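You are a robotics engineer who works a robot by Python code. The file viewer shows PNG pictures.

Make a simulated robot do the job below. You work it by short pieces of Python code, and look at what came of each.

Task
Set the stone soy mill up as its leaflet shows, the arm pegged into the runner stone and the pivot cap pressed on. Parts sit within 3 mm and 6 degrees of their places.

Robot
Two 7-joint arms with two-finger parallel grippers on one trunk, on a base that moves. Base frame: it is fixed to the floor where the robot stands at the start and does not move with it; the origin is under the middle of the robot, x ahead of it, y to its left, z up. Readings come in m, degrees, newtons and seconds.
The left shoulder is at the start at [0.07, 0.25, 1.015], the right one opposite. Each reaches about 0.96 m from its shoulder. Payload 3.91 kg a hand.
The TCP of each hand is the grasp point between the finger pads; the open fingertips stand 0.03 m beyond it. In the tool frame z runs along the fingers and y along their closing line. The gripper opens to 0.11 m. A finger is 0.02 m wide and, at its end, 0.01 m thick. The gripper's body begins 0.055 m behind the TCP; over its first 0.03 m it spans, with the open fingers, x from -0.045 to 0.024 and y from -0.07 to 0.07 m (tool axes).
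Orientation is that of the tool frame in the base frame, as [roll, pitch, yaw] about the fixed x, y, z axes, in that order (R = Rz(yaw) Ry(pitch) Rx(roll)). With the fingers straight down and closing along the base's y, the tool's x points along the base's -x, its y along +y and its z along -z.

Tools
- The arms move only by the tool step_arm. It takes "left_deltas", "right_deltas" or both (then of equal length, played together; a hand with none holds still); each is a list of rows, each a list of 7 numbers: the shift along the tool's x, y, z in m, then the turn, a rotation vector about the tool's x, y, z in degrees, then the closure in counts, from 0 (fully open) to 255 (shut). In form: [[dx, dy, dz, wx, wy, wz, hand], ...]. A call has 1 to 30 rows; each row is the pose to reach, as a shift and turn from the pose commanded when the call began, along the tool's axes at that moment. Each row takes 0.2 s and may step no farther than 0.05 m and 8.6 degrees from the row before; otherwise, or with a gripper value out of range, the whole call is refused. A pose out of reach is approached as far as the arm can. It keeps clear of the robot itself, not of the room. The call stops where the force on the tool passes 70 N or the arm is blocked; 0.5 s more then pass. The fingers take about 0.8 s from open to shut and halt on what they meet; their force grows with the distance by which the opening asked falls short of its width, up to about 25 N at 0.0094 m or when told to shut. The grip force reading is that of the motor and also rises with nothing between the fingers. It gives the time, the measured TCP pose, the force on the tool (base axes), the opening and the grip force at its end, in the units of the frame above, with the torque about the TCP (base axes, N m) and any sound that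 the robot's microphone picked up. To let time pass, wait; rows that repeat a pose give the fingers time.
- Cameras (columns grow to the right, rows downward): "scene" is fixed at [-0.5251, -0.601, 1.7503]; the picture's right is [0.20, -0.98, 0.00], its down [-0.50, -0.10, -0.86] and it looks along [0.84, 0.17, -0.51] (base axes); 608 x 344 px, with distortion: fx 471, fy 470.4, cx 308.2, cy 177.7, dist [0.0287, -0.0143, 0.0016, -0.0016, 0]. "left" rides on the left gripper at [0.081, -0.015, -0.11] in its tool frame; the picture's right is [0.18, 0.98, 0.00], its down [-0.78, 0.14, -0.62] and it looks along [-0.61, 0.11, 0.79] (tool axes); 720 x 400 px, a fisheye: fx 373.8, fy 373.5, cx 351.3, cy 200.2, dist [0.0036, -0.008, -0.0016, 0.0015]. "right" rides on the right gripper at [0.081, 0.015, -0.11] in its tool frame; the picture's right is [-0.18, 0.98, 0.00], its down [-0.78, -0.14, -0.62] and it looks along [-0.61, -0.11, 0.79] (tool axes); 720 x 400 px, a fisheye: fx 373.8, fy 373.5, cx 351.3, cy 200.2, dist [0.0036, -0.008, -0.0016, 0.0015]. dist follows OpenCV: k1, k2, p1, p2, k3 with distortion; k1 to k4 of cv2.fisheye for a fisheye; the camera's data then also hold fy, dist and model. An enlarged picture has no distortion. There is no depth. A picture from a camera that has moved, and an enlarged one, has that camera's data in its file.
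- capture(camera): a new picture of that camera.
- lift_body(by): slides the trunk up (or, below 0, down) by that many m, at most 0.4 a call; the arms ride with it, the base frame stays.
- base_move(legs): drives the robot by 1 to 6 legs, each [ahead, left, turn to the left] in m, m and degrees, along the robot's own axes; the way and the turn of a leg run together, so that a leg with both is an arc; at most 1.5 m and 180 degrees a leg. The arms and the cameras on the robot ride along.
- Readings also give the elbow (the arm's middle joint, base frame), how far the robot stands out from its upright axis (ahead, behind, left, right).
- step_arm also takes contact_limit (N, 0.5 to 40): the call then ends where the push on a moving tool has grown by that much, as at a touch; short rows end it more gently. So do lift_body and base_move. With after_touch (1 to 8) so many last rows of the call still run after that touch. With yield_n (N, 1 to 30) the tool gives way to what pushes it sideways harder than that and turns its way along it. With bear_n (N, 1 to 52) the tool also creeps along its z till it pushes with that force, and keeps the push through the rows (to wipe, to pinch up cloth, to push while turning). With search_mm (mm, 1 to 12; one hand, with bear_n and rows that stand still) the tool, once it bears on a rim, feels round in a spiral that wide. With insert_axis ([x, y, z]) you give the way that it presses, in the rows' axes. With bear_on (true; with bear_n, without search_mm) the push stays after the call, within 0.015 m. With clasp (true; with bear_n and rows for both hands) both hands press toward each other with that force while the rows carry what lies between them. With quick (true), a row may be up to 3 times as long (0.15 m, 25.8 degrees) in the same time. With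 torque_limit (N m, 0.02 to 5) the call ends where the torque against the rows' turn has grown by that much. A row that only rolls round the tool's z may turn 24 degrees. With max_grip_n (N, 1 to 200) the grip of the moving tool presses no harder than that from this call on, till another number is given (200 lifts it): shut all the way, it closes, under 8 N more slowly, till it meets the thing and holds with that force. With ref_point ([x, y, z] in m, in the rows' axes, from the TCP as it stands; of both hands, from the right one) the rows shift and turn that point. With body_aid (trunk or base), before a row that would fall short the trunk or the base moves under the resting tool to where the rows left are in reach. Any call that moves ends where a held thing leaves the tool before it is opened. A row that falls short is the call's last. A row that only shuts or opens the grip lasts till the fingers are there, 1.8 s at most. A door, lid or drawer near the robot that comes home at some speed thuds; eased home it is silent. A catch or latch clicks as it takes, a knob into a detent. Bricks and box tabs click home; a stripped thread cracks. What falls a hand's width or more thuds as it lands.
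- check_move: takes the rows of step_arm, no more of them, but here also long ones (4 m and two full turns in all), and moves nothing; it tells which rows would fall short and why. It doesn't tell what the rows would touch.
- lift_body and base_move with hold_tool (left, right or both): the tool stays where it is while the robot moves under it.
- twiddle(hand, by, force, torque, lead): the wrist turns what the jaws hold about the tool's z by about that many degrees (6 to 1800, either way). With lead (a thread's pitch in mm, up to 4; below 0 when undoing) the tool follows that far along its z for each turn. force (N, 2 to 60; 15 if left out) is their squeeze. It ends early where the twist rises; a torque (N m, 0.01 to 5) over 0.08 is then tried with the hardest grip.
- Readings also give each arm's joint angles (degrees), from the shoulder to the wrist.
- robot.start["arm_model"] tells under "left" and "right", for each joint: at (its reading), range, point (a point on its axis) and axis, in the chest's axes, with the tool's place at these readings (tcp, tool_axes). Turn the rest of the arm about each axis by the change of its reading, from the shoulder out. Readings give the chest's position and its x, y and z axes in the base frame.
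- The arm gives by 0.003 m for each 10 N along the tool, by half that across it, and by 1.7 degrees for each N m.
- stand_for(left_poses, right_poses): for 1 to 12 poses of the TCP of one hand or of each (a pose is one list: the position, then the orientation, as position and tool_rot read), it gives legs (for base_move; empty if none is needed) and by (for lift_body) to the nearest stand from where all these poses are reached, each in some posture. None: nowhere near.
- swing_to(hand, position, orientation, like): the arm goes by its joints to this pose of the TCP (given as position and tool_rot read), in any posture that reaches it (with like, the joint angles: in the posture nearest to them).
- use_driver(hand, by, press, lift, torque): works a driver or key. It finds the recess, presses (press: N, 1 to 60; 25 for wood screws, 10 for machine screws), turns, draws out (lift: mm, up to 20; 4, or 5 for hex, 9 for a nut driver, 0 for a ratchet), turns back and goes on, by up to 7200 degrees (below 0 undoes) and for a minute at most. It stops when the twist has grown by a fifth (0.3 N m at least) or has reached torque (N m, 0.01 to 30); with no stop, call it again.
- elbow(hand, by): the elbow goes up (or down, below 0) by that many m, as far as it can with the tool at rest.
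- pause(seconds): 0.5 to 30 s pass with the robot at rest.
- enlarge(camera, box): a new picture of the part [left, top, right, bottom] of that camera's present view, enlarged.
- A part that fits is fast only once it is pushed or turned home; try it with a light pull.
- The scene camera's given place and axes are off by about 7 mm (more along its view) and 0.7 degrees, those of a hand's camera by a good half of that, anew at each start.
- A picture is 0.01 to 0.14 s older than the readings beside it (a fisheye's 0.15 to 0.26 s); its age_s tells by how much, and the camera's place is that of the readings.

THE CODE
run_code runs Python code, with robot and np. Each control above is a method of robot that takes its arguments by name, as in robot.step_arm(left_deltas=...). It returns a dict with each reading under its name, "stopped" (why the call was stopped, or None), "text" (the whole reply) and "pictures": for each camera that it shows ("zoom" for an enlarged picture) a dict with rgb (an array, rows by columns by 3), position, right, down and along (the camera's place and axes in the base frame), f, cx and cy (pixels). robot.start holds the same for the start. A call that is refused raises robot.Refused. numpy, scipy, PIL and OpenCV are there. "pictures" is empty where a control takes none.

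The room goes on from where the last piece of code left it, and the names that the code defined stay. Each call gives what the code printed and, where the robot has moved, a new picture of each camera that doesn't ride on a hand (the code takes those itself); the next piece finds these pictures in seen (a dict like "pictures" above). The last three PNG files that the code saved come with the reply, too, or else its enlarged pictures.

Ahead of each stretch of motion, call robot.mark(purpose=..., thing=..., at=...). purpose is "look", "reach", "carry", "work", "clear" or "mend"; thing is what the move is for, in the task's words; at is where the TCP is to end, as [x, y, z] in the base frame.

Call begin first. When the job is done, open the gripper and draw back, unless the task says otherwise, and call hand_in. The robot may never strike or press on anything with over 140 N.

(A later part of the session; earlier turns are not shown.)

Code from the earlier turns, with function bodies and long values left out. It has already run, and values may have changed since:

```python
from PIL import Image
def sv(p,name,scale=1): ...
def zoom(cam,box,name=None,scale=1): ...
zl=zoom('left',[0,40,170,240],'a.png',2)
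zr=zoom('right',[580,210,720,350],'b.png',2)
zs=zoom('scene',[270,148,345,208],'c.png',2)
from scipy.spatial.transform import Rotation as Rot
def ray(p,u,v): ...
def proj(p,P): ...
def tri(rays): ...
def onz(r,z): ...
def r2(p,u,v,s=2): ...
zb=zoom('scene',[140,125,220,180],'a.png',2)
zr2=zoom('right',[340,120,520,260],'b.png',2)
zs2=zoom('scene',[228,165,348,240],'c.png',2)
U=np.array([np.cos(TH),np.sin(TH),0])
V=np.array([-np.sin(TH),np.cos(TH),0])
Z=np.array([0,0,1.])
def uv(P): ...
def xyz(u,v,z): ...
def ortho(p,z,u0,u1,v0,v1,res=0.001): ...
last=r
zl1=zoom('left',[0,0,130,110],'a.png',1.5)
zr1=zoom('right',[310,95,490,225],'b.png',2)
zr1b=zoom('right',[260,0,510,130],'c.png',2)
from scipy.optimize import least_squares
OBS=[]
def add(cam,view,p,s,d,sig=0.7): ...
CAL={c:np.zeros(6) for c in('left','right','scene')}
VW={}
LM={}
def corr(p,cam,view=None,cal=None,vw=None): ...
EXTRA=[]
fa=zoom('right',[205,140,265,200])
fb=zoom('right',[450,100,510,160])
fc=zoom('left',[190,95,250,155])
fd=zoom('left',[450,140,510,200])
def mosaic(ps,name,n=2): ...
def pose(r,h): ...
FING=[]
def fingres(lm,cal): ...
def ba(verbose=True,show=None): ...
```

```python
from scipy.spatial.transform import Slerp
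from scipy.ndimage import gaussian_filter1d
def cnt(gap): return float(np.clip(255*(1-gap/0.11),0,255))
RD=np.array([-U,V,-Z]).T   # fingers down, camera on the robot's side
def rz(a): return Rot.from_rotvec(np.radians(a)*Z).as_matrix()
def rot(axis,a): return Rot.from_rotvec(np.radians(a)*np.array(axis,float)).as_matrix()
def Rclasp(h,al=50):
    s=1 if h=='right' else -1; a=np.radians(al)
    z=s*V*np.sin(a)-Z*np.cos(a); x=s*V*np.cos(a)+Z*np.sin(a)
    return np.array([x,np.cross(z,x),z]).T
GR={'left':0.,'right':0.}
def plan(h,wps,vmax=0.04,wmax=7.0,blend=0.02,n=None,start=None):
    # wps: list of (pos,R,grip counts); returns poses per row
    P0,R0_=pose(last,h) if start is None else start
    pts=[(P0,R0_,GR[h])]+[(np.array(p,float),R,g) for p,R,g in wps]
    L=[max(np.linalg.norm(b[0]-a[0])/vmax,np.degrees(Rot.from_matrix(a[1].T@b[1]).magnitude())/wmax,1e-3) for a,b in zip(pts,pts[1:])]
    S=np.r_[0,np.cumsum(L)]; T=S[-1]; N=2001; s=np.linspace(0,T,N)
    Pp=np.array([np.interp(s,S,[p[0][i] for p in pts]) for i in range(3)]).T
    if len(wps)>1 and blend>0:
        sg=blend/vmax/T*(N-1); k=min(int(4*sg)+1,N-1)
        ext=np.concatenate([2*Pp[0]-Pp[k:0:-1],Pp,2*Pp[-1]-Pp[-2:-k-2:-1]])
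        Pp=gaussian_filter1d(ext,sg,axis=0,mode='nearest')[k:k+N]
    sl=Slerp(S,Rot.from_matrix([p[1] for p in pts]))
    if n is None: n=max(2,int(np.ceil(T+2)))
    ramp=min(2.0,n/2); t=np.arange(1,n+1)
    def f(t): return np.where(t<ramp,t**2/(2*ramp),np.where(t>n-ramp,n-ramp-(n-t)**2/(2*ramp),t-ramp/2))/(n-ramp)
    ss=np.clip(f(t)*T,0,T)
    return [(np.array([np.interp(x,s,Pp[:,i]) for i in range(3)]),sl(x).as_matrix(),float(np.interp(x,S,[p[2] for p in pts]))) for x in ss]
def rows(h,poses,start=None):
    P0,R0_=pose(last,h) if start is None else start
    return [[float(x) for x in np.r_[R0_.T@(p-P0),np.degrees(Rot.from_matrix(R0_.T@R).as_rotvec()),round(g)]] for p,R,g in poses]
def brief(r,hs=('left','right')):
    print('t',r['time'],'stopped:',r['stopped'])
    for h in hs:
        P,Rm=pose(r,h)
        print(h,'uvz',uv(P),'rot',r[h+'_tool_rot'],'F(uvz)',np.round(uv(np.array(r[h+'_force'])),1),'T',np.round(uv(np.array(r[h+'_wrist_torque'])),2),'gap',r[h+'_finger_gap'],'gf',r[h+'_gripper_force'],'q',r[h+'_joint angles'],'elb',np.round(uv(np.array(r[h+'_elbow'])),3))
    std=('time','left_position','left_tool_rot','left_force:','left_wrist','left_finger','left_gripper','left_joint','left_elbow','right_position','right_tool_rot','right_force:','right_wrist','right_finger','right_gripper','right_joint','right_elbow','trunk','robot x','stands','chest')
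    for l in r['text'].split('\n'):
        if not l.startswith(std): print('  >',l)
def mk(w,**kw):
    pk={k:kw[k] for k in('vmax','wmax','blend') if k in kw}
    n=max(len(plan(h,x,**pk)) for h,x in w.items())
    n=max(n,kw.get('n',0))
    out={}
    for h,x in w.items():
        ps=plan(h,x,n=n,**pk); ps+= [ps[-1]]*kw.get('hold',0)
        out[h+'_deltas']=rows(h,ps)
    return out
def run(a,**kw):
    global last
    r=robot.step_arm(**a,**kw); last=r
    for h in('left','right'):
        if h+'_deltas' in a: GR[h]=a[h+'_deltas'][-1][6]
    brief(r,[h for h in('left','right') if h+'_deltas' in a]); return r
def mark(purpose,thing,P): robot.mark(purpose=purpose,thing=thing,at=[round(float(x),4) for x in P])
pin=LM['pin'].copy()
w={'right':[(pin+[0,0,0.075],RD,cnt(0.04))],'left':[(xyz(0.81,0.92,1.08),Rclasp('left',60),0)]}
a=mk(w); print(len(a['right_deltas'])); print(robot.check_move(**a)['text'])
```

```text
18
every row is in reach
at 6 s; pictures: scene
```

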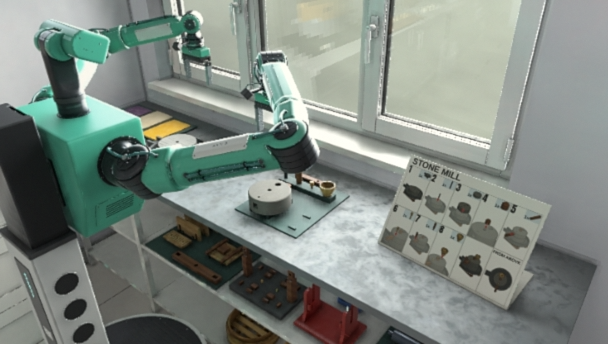

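```python
mark('reach','pivot pin',pin+[0,0,-0.008])
r=run(a)
L2=robot.capture(camera='left')['pictures']['left']; R2=robot.capture(camera='right')['pictures']['right']
sv(L2,'a.png',1.5); sv(R2,'b.png',1.5)
```

```text
t 10.9 stopped: None
left uvz [0.8085 0.9196 1.08  ] rot [-179.9, -60.6, -115.8] F(uvz) [ 0.   0.4 -0.8] T [0.   0.04 0.  ] gap 0.1097 gf 0.1 q [94.1, 82.0, -93.0, 81.9, 150.8, -89.1, 91.5] elb [0.434 1.071 1.172]
right uvz [0.9629 0.2563 0.9797] rot [179.8, 0.0, 154.0] F(uvz) [ 0.4  0.1 -0.2] T [-0.01 -0.02 -0.03] gap 0.0407 gf 0.0 q [99.4, 27.8, -104.6, 77.3, -79.5, 81.7, -133.7] elb [0.689 0.001 1.22 ]
  > left joints allow a turn about the tool's z of: [260.0, -80.0]
  > right joints allow a turn about the tool's z of: [320.0, -30.0]
at 11 s; pictures: scene, a.png, b.png
```

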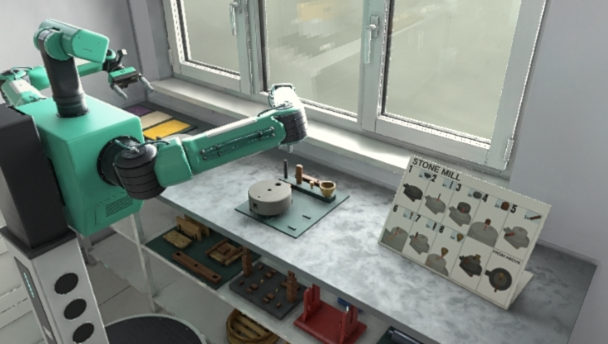

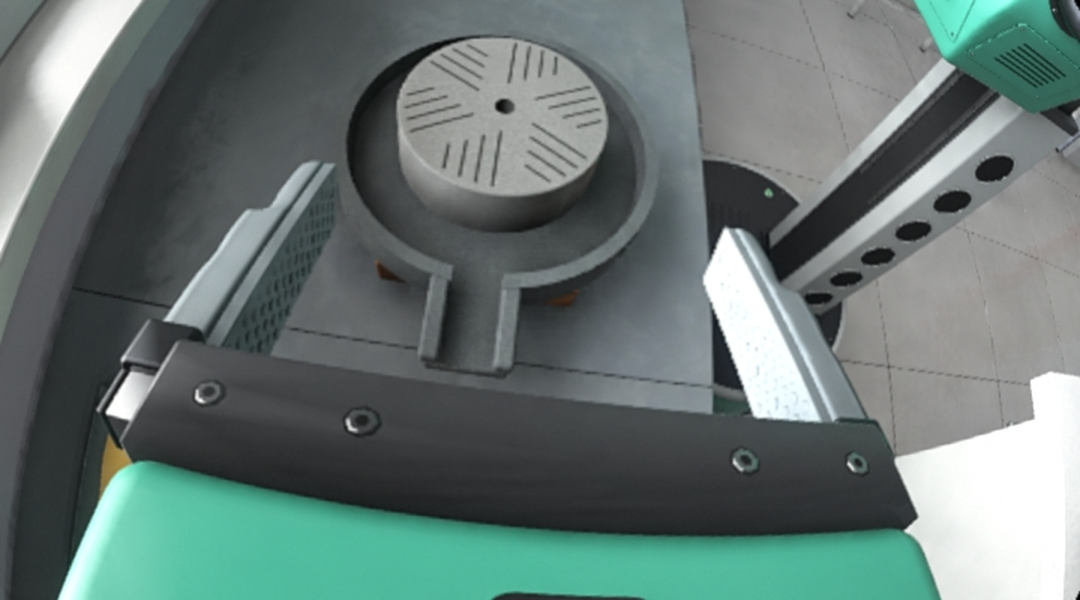

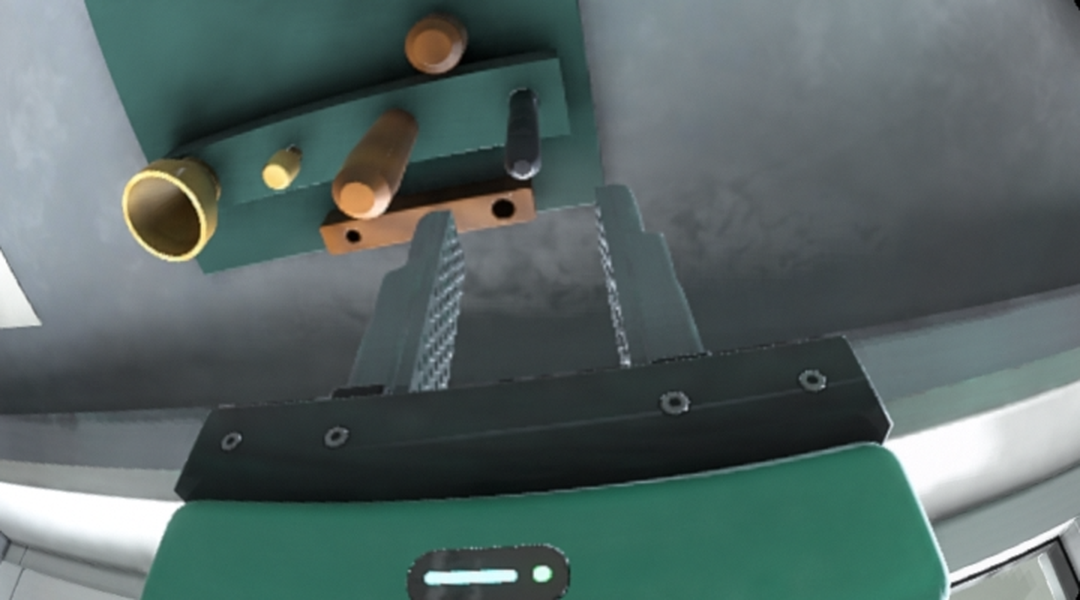

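```python
zl2=zoom('left',[255,10,415,150],'a.png',2)
zr3=zoom('right',[210,5,390,175],'b.png',2)
zr3b=zoom('right',[70,70,230,190],'c.png',1.5)
```

```text
at 11 s; pictures: a.png, b.png, c.png
```

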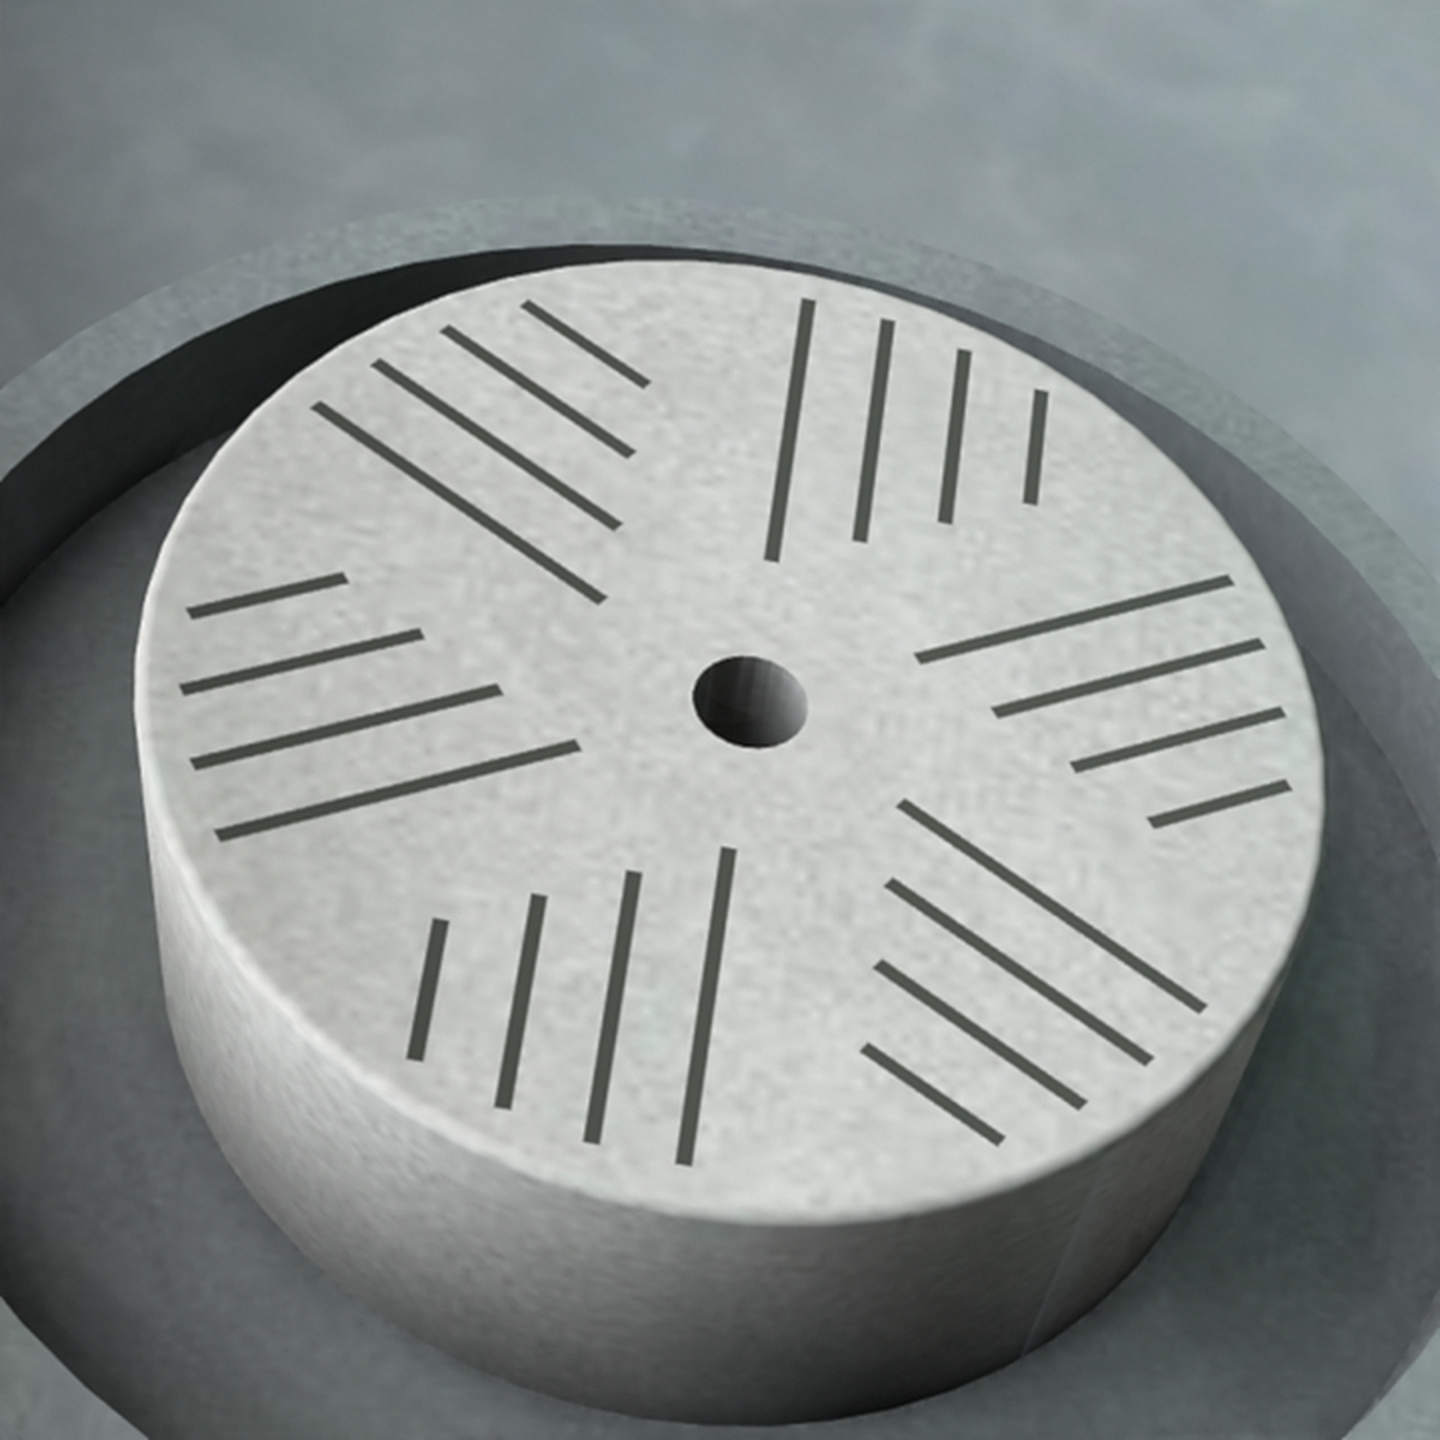

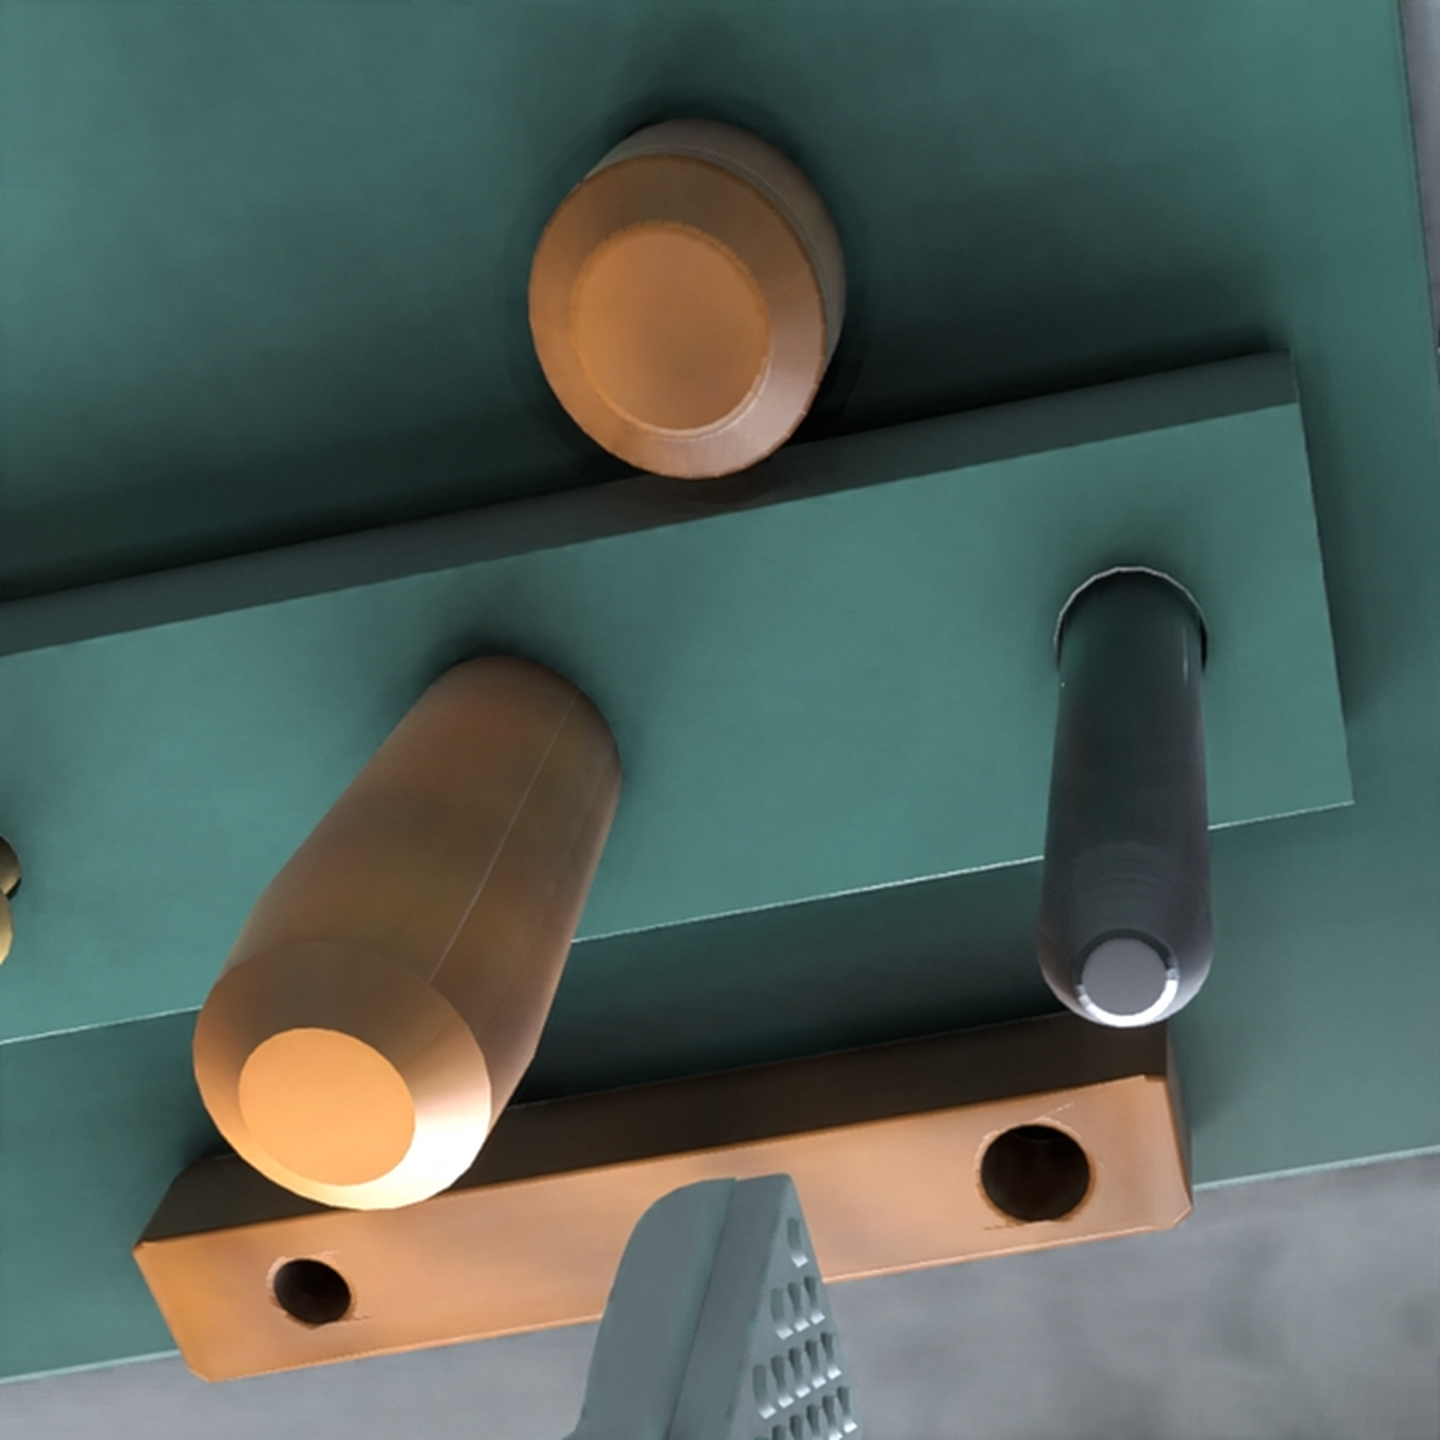

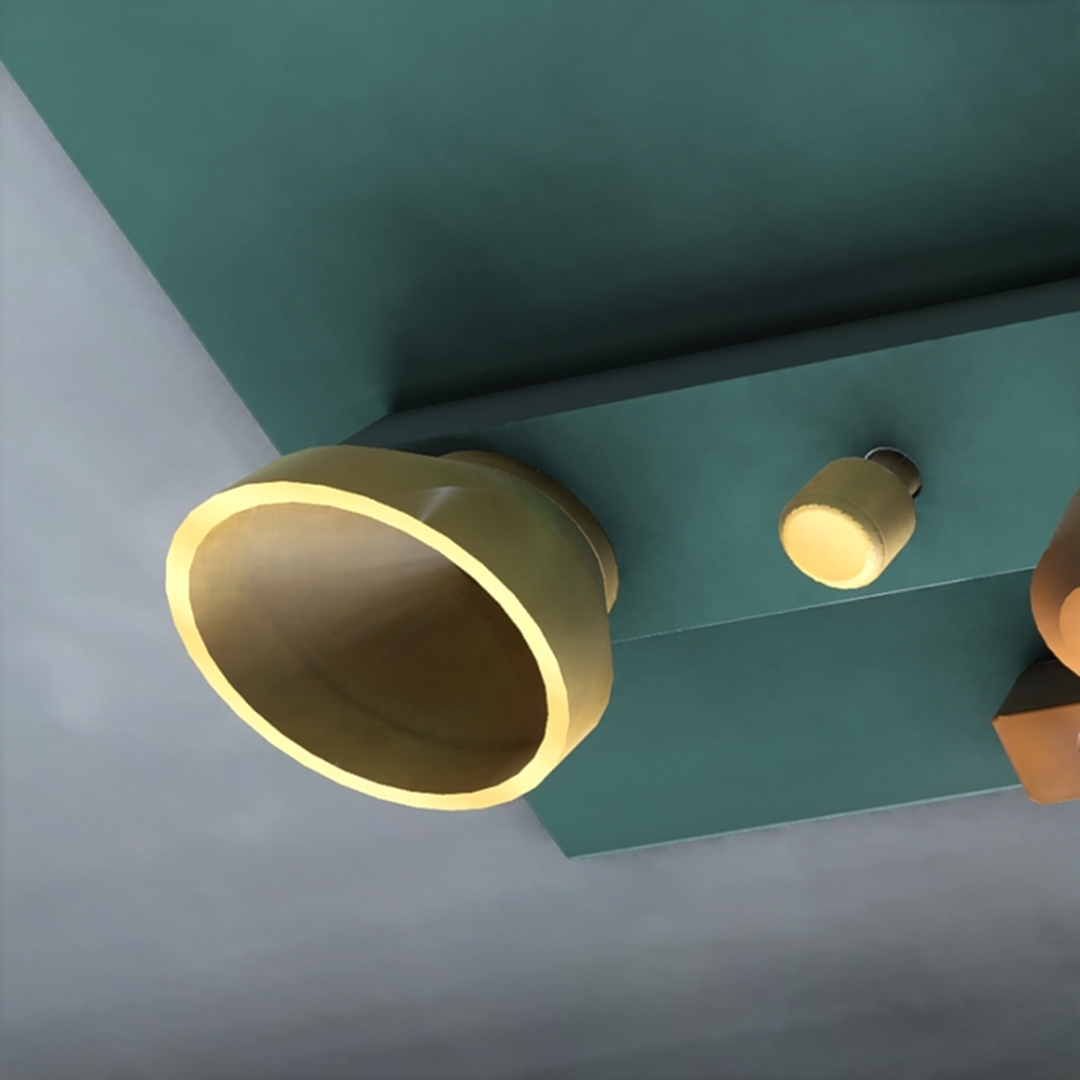

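```python
add('right','R2',zr3,2,{'cap':(670,327),'hand':(326,1106),'pin':(1124,977),'ah1':(312,1292),'ah2':(1035,1172),'rc2':(1298,404)},1.0)
add('right','R2',zr3b,1.5,{'peg':(826,545),'tc3':(569,856)},1.0)
add('left','L2',zl2,2,{'bed':(750,701),'g1':(683,1165),'g2':(1203,1009),'g3':(1231,580),'g4':(809,299),'g5':(315,405),'g6':(218,835)},0.7)
ba()
def rr(p,cam,view,u,v,s=2): return r2(corr(p,cam,view),u,v,s)
def dia(p,cam,view,a,b,z,s=2): return np.linalg.norm(onz(rr(p,cam,view,*a,s),z)-onz(rr(p,cam,view,*b,s),z))
zt=LM['pin'][2]
print('pin dia',dia(zr3,'right','R2',(1038,945),(1214,935),zt-0.008),'tip',dia(zr3,'right','R2',(1083,980),(1165,974),zt))
print('rack hole',dia(zr3,'right','R2',(1055,645),(1209,640),LM['rc2'][2]),uv(onz(rr(zr3,'right','R2',1132,646),LM['rc2'][2])))
print('bed hole',dia(zl2,'left','L2',(692,695),(808,708),LM['bed'][2]))
print('stone holes',dia(zr1b,'right','R1',(909,762),(983,754),LM['sc'][2]),dia(zr1b,'right','R1',(906,970),(1012,961),LM['sc'][2]),dia(zr1b,'right','R1',(903,470),(951,464),LM['sc'][2]))
print('cap',dia(zr3,'right','R2',(528,305),(828,335),LM['cap'][2]-0.004),'handle',dia(zr3,'right','R2',(193,1055),(492,1095),LM['hand'][2]-0.006))
print('arm holes',dia(zr3,'right','R2',(273,1290),(351,1294),LM['ah1'][2]),dia(zr3,'right','R2',(981,1174),(1090,1170),LM['ah1'][2]))
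for k in('g1','g2','g3','g4','g5','g6'):
    o=[o for o in OBS if o[3]==k][0]; d=uv(onz(ray(corr(o[2],'left','L2'),o[4],o[5]),LM['bed'][2])-LM['bed']); print(k,np.hypot(d[0],d[1]),np.degrees(np.arctan2(d[1],d[0])))
```

```text
rms 0.5212985287416294 []
left [ 0.3 -1.5  8.2] [-0.03 -0.48 -0.1 ] sd [0.3 0.7 1.5] [0.1  0.09 0.07]
right [ 1.4  0.3 -4.6] [ 0.08 -0.18 -0.52] sd [0.3 0.7 1.5] [0.1  0.08 0.08]
scene [ 1.   3.1 -3.1] [ 0.22 -0.28  0.21] sd [2.7 3.2 3. ] [0.11 0.1  0.09]
G [-0.4  0.  -0.5] [ 0.  0. -0.] sd [0.1 0.5 0.9] [0.06 0.06 0.06]
ah1 [1.0212 0.1437 0.8263] [0.9 0.7 1.7]
ah2 [1.0203 0.2322 0.8262] [0.9 0.6 1.7]
bed [0.8199 0.7051 0.9044] [1.  1.2 1.4]
cap [0.9257 0.217  0.8313] [0.8 0.6 1.7]
f1 [0.7439 0.6047 0.8024] [3.6 2.7 3. ]
f2 [0.7709 0.6018 0.8038] [4.2 2.9 3.3]
f3 [0.8631 0.6046 0.8023] [4.1 2.5 3. ]
feed [0.8437 0.187  0.8815] [0.7 0.5 1.6]
fun [0.9621 0.0598 0.87  ] [0.9 0.8 1.8]
hand [0.9631 0.1889 0.9052] [0.8 0.6 1.6]
peg [0.9635 0.1291 0.8564] [0.8 0.6 1.7]
ph [0.7431 0.1864 0.8815] [0.7 0.5 1.7]
pin [0.963  0.2539 0.9059] [0.8 0.5 1.7]
rc1 [0.9449 0.0344 0.8283] [0.8 0.7 1.7]
rc2 [0.943  0.2734 0.8281] [0.8 0.6 1.7]
sc [0.7979 0.1869 0.8815] [0.7 0.5 1.6]
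sp [0.7946 0.884  0.8676] [4.1 3.6 2.8]
tc1 [0.7216 0.0078 0.8049] [0.7 0.6 1.7]
tc2 [0.7195 0.2866 0.8047] [0.8 0.6 1.7]
tc3 [1.0382 0.0105 0.805 ] [0.9 0.9 1.7]
pin dia 0.014058766030094542 tip 0.00634943916708654
rack hole 0.015513958871779972 [0.9627 0.2539 0.8281]
bed hole 0.014481113400411189
stone holes 0.015217855058995765 0.02336164595768729 0.00903252737900238
cap 0.028044083245662283 handle 0.02413583829987277
arm holes 0.009245567814378788 0.012631673018075048
g1 0.06884078517092575 89.97838536186849
g2 0.0688279613714374 150.07082543490338
g3 0.06874420829411473 -150.14968986869775
g4 0.06886486430924567 -90.10220045113249
g5 0.06882661385202418 -29.953313864225052
g6 0.06864966938638102 29.84780361300867
at 11 s; pictures: none, as the robot has not moved
```

```python
pin=LM['pin'].copy()
gp=pin+[0,0,-0.008]
a=mk({'right':[(gp,RD,cnt(0.035))]},vmax=0.03)
a['right_deltas']+= [a['right_deltas'][-1][:6]+[255]]
r=run(a)
zr4=zoom('right',[280,30,440,220],'a.png',1.5)
```

```text
t 12.7 stopped: None
right uvz [0.9616 0.2548 0.8998] rot [-179.8, -0.2, 153.9] F(uvz) [-0.7 -0.7 -0.2] T [ 0.   -0.01  0.  ] gap 0.0135 gf 25.2 q [94.1, 26.8, -108.0, 76.3, -82.6, 75.4, -133.3] elb [0.695 0.007 1.184]
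  > right joints allow a turn about the tool's z of: [310.0, -30.0]
at 13 s; pictures: scene, a.png
```

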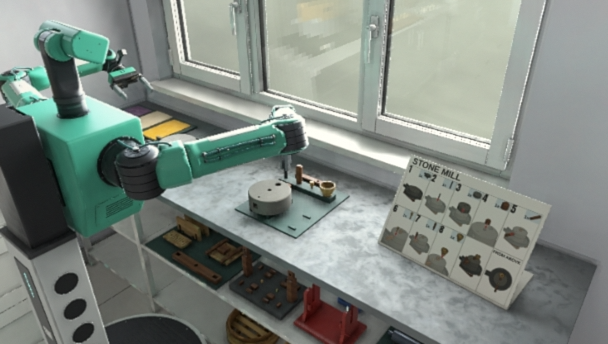

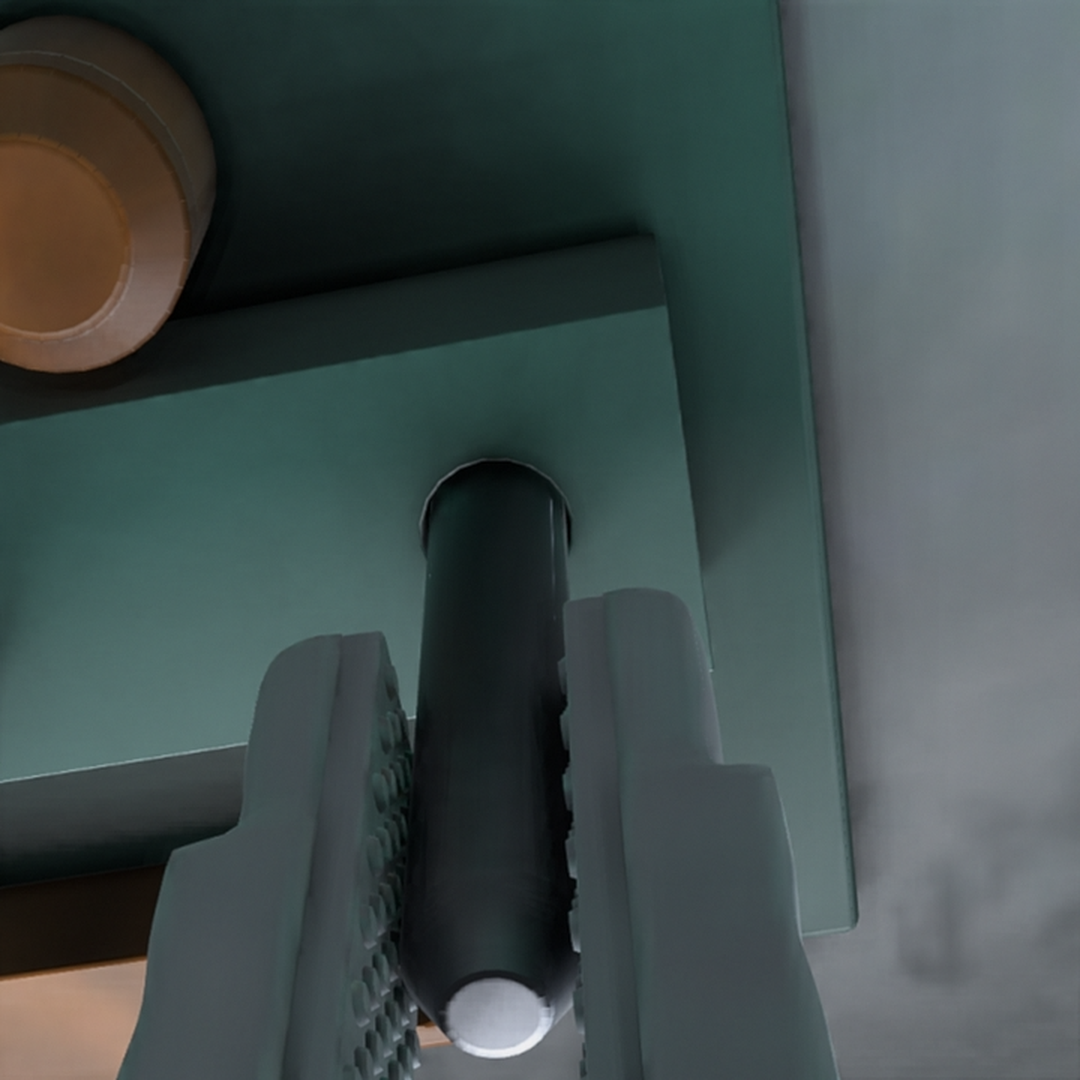

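```python
P,Rm=pose(last,'right'); print('pin top in tool',Rm.T@(pin-P))
add('right','R3',zr4,1.5,{'rc2':(665,307),'pin':(499,1015)},2.0)
bed=LM['bed'].copy(); off=P-pin; off[2]=0
mark('carry','pivot pin',bed+[0,0,0.07])
w={'right':[(P+[0,0,0.075],RD,255),(xyz(0.90,0.42,1.045),RD,255),(xyz(0.83,0.67,1.045),RD,255),(bed+off+[0,0,0.112],RD,255)]}
a=mk(w,blend=0.015); print(len(a['right_deltas']),robot.check_move(**a)['text'])
r=run(a)
L3=robot.capture(camera='left')['pictures']['left']; sv(L3,'a.png',1.5)
zl3=zoom('left',[275,0,395,110],'b.png',1.5)
zr5=zoom('right',[270,10,430,170],'c.png',1.5)
```

```text
pin top in tool [-0.0014 -0.001  -0.0061]
17 right hand would fall short: row 17 (row 17: joint 2 at its end (1 is at the shoulder); short by 0.006 m and 0.0 degrees; no clear posture reaches the last pose from here; it does with the base 0.1 m ahead and 0.0 to the left; it does with the tool turned by [14.0, 5.0, 0.0] degrees about the base axes; with body_aid the robot looks for a place from which the rows are in reach)
t 16.5 stopped: None
right uvz [0.8191 0.701  1.0161] rot [180.0, 0.2, 154.4] F(uvz) [ 0.4  0.3 -1.1] T [-0.02  0.01 -0.04] gap 0.0135 gf 25.1 q [94.7, -22.9, -89.9, 53.5, -85.8, 90.9, -105.4] elb [0.701 0.345 1.202]
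  > right joints allow a turn about the tool's z of: [270.0, -60.0]
at 17 s; pictures: scene, a.png, b.png, c.png
```

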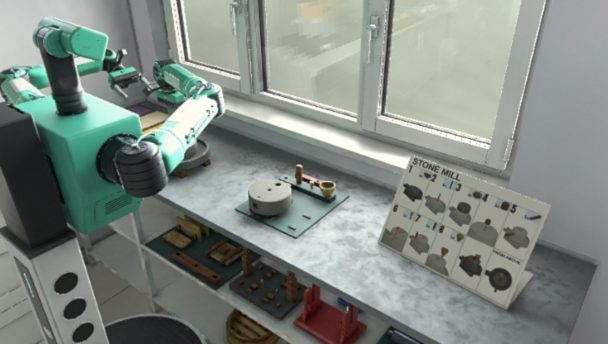

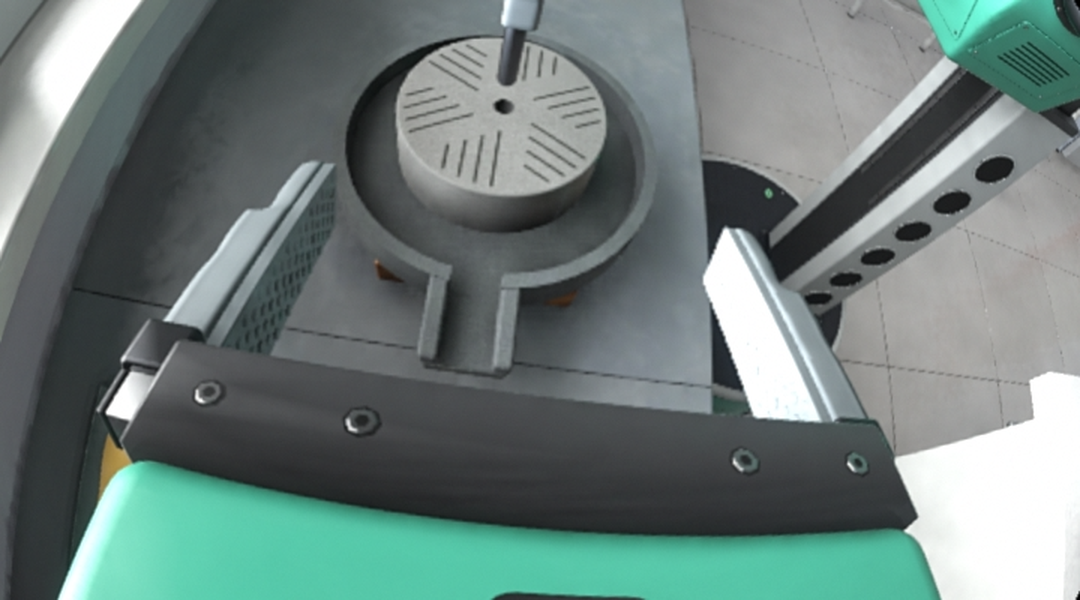

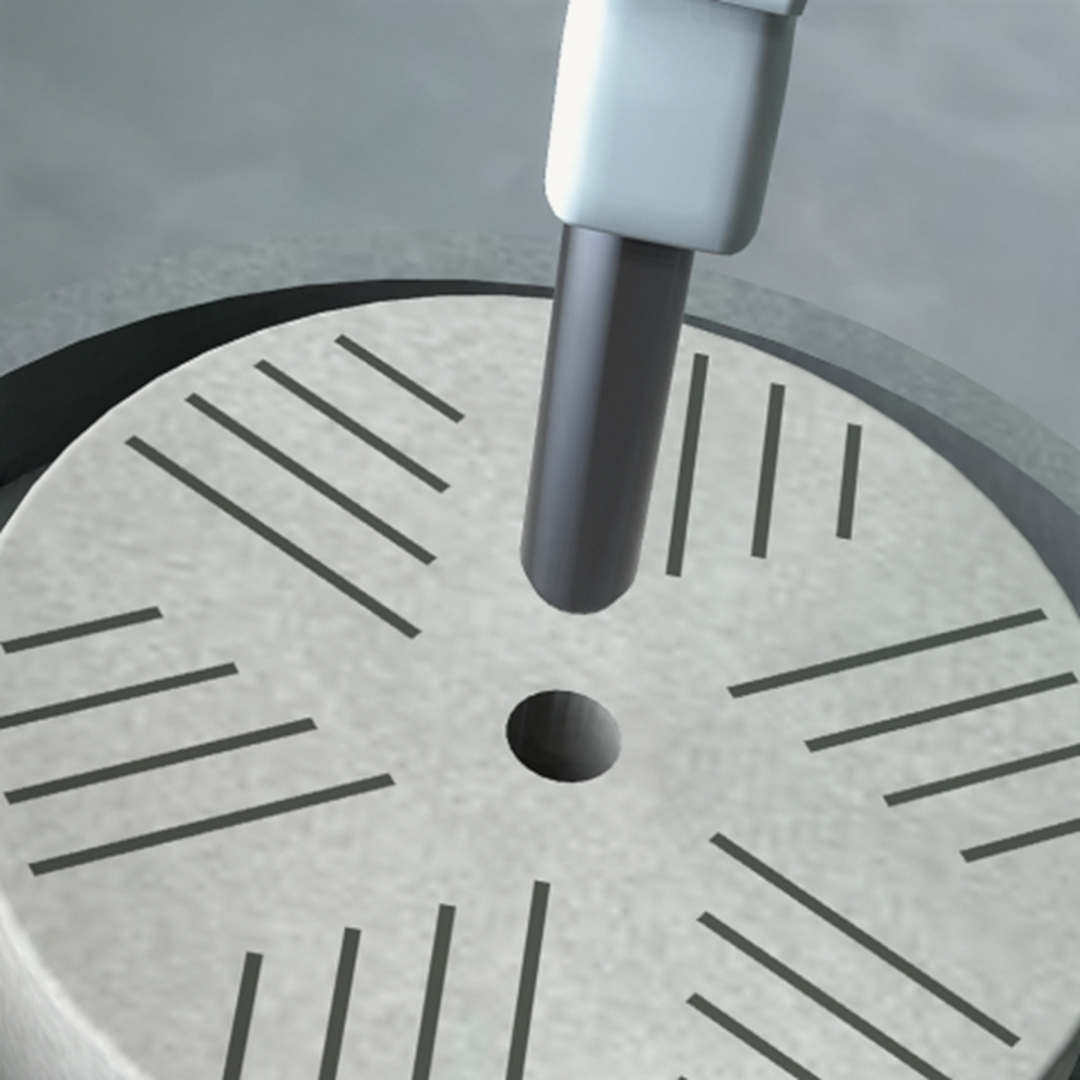

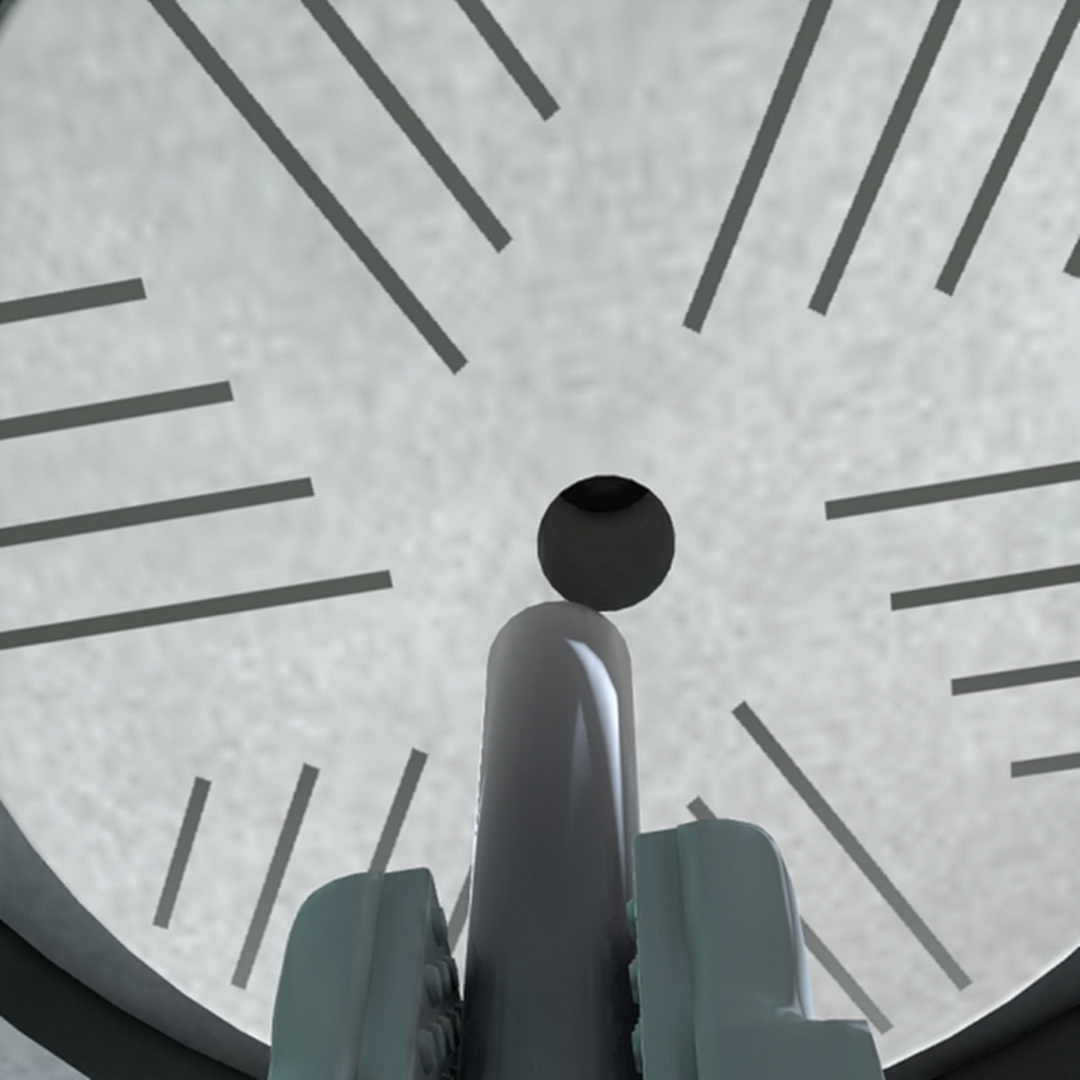

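```python
add('right','R4',zr5,1.5,{'bed':(606,543)},1.0)
add('left','L3',zl3,1.5,{'bed':(564,736),'g3':(1044,614),'g4':(701,354),'g5':(129,439),'g6':(32,870)},0.7)
mark('carry','pivot pin',bed+[0,0,0.07])
r=robot.base_move(legs=[[0,0.09,0]],hold_tool='both'); last=r; brief(r); print(r['robot x, y, heading'])
zl4=zoom('left',[275,0,395,110],'b.png',1.5)
zr6=zoom('right',[270,10,430,170],'c.png',1.5)
```

```text
t 19.1 stopped: None
left uvz [0.8098 0.9189 1.0815] rot [180.0, -60.6, -115.8] F(uvz) [-0.1  0.9  0.4] T [0.   0.02 0.  ] gap 0.1097 gf 0.1 q [92.0, 81.0, -91.1, 95.0, 149.6, -76.8, 98.3] elb [0.444 1.161 1.172]
right uvz [0.8206 0.6994 1.0166] rot [180.0, 0.3, 154.3] F(uvz) [ 0.1 -0.2 -0.6] T [-0.01 -0.   -0.04] gap 0.0135 gf 25.8 q [94.8, -8.1, -90.1, 73.4, -85.7, 90.4, -100.3] elb [0.732 0.337 1.205]
[0.475, 0.3525, -27.6]
at 19 s; pictures: scene, b.png, c.png
```

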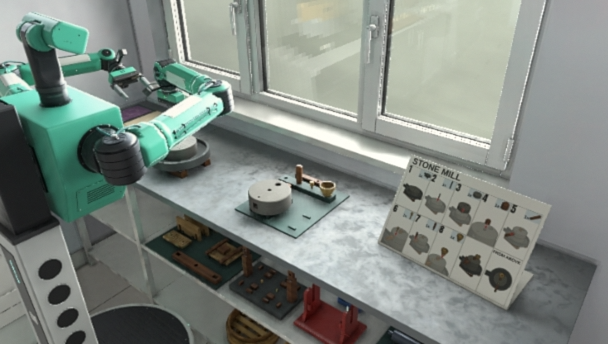

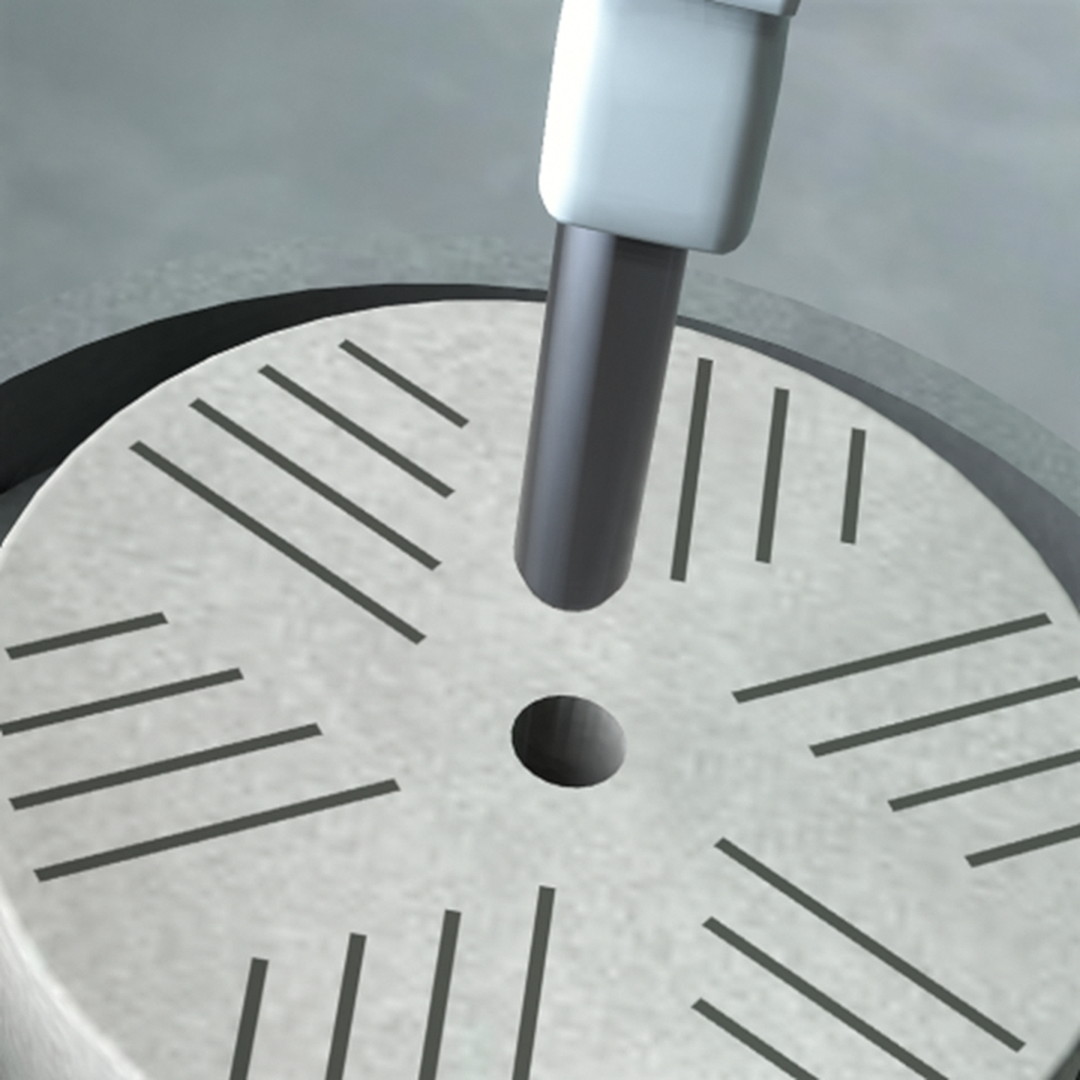

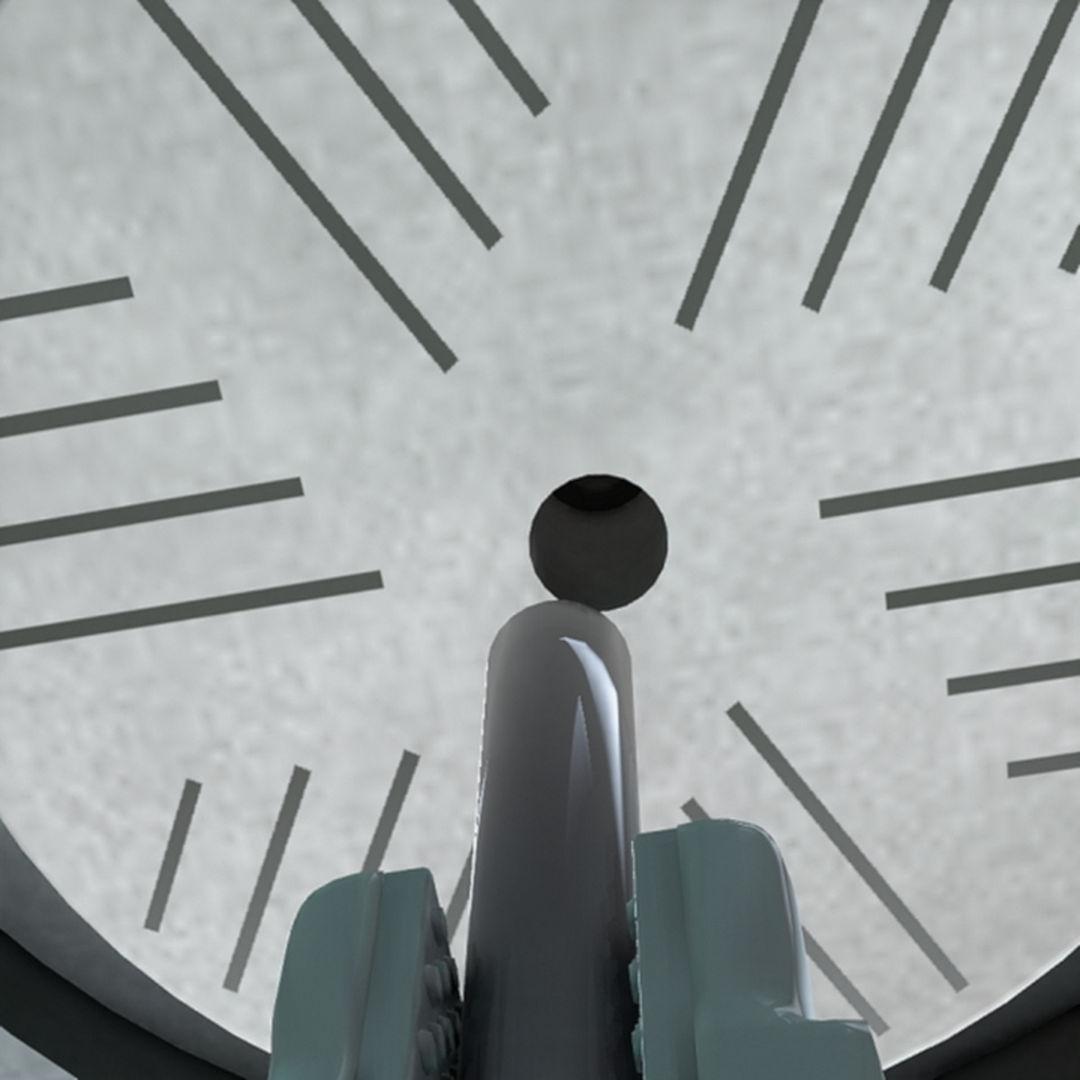

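```python
def tie(p,cam,uvpx,Pw,s):
    q=corr(p,cam); o,d=r2(q,*uvpx,s); e=(Pw-o)-d*((Pw-o)@d); q['position']=o+e; return q,e
ql,el=tie(zl4,'left',(569,741),bed,1.5); qr,er=tie(zr6,'right',(598.5,542),bed,1.5)
print(uv(el),uv(er))
def plane(q,a,b,s):
    o,d1=r2(q,*a,s); _,d2=r2(q,*b,s); n=np.cross(d1,d2); return o,n/np.linalg.norm(n)
def axis(pl,zs_):
    out=[]
    for z in zs_:
        A=np.array([n for o,n in pl]+[Z]); b=np.array([n@o for o,n in pl]+[z]); out.append(np.linalg.solve(A,b))
    return out
pl=[plane(ql,(572,555),(621,238),1.5),plane(qr,(559.5,670),(555.5,840),1.5)]
for Pz in axis(pl,[0.925,0.98]): print('axis',uv(Pz-bed*[1,1,0]))
T,e=tri([r2(ql,572,563,1.5),r2(qr,559.5,670,1.5)]); print('tip',uv(T-bed),e)
P,Rm=pose(last,'right'); print('tcp',uv(P-bed))
```

```text
[ 0.0002  0.0003 -0.0003] [0.0002 0.0008 0.    ]
axis [ 0.003  -0.0045  0.925 ]
axis [ 0.0027 -0.0048  0.98  ]
tip [ 0.0029 -0.0045  0.0242] [0.0, 0.0]
tcp [ 0.0006 -0.0057  0.1122]
at 19 s; pictures: none, as the robot has not moved
```

```python
def rel(h,d,g=None,R=None,n=None,vmax=0.02,hold=0):
    P,Rm=pose(last,h); g=GR[h] if g is None else g
    return mk({h:[(P+d,Rm if R is None else R,g)]},vmax=vmax,n=n or 0,hold=hold)
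r=run(rel('right',xyz(-0.0029,0.0045,-0.016),n=3))
zl5=zoom('left',[305,25,365,85]); zr7=zoom('right',[320,60,400,140]); mosaic([zl5,zr7],'a.png')
```

```text
t 20.0 stopped: None
right uvz [0.8172 0.7047 1.    ] rot [-179.9, 0.3, 154.3] F(uvz) [ 0.3  0.3 -0.4] T [ 0.01  0.   -0.02] gap 0.0135 gf 24.9 q [93.6, -8.6, -91.1, 73.6, -86.6, 89.2, -99.6] elb [0.732 0.34  1.195]
  > right joints allow a turn about the tool's z of: [270.0, -70.0]
at 20 s; pictures: scene, a.png
```

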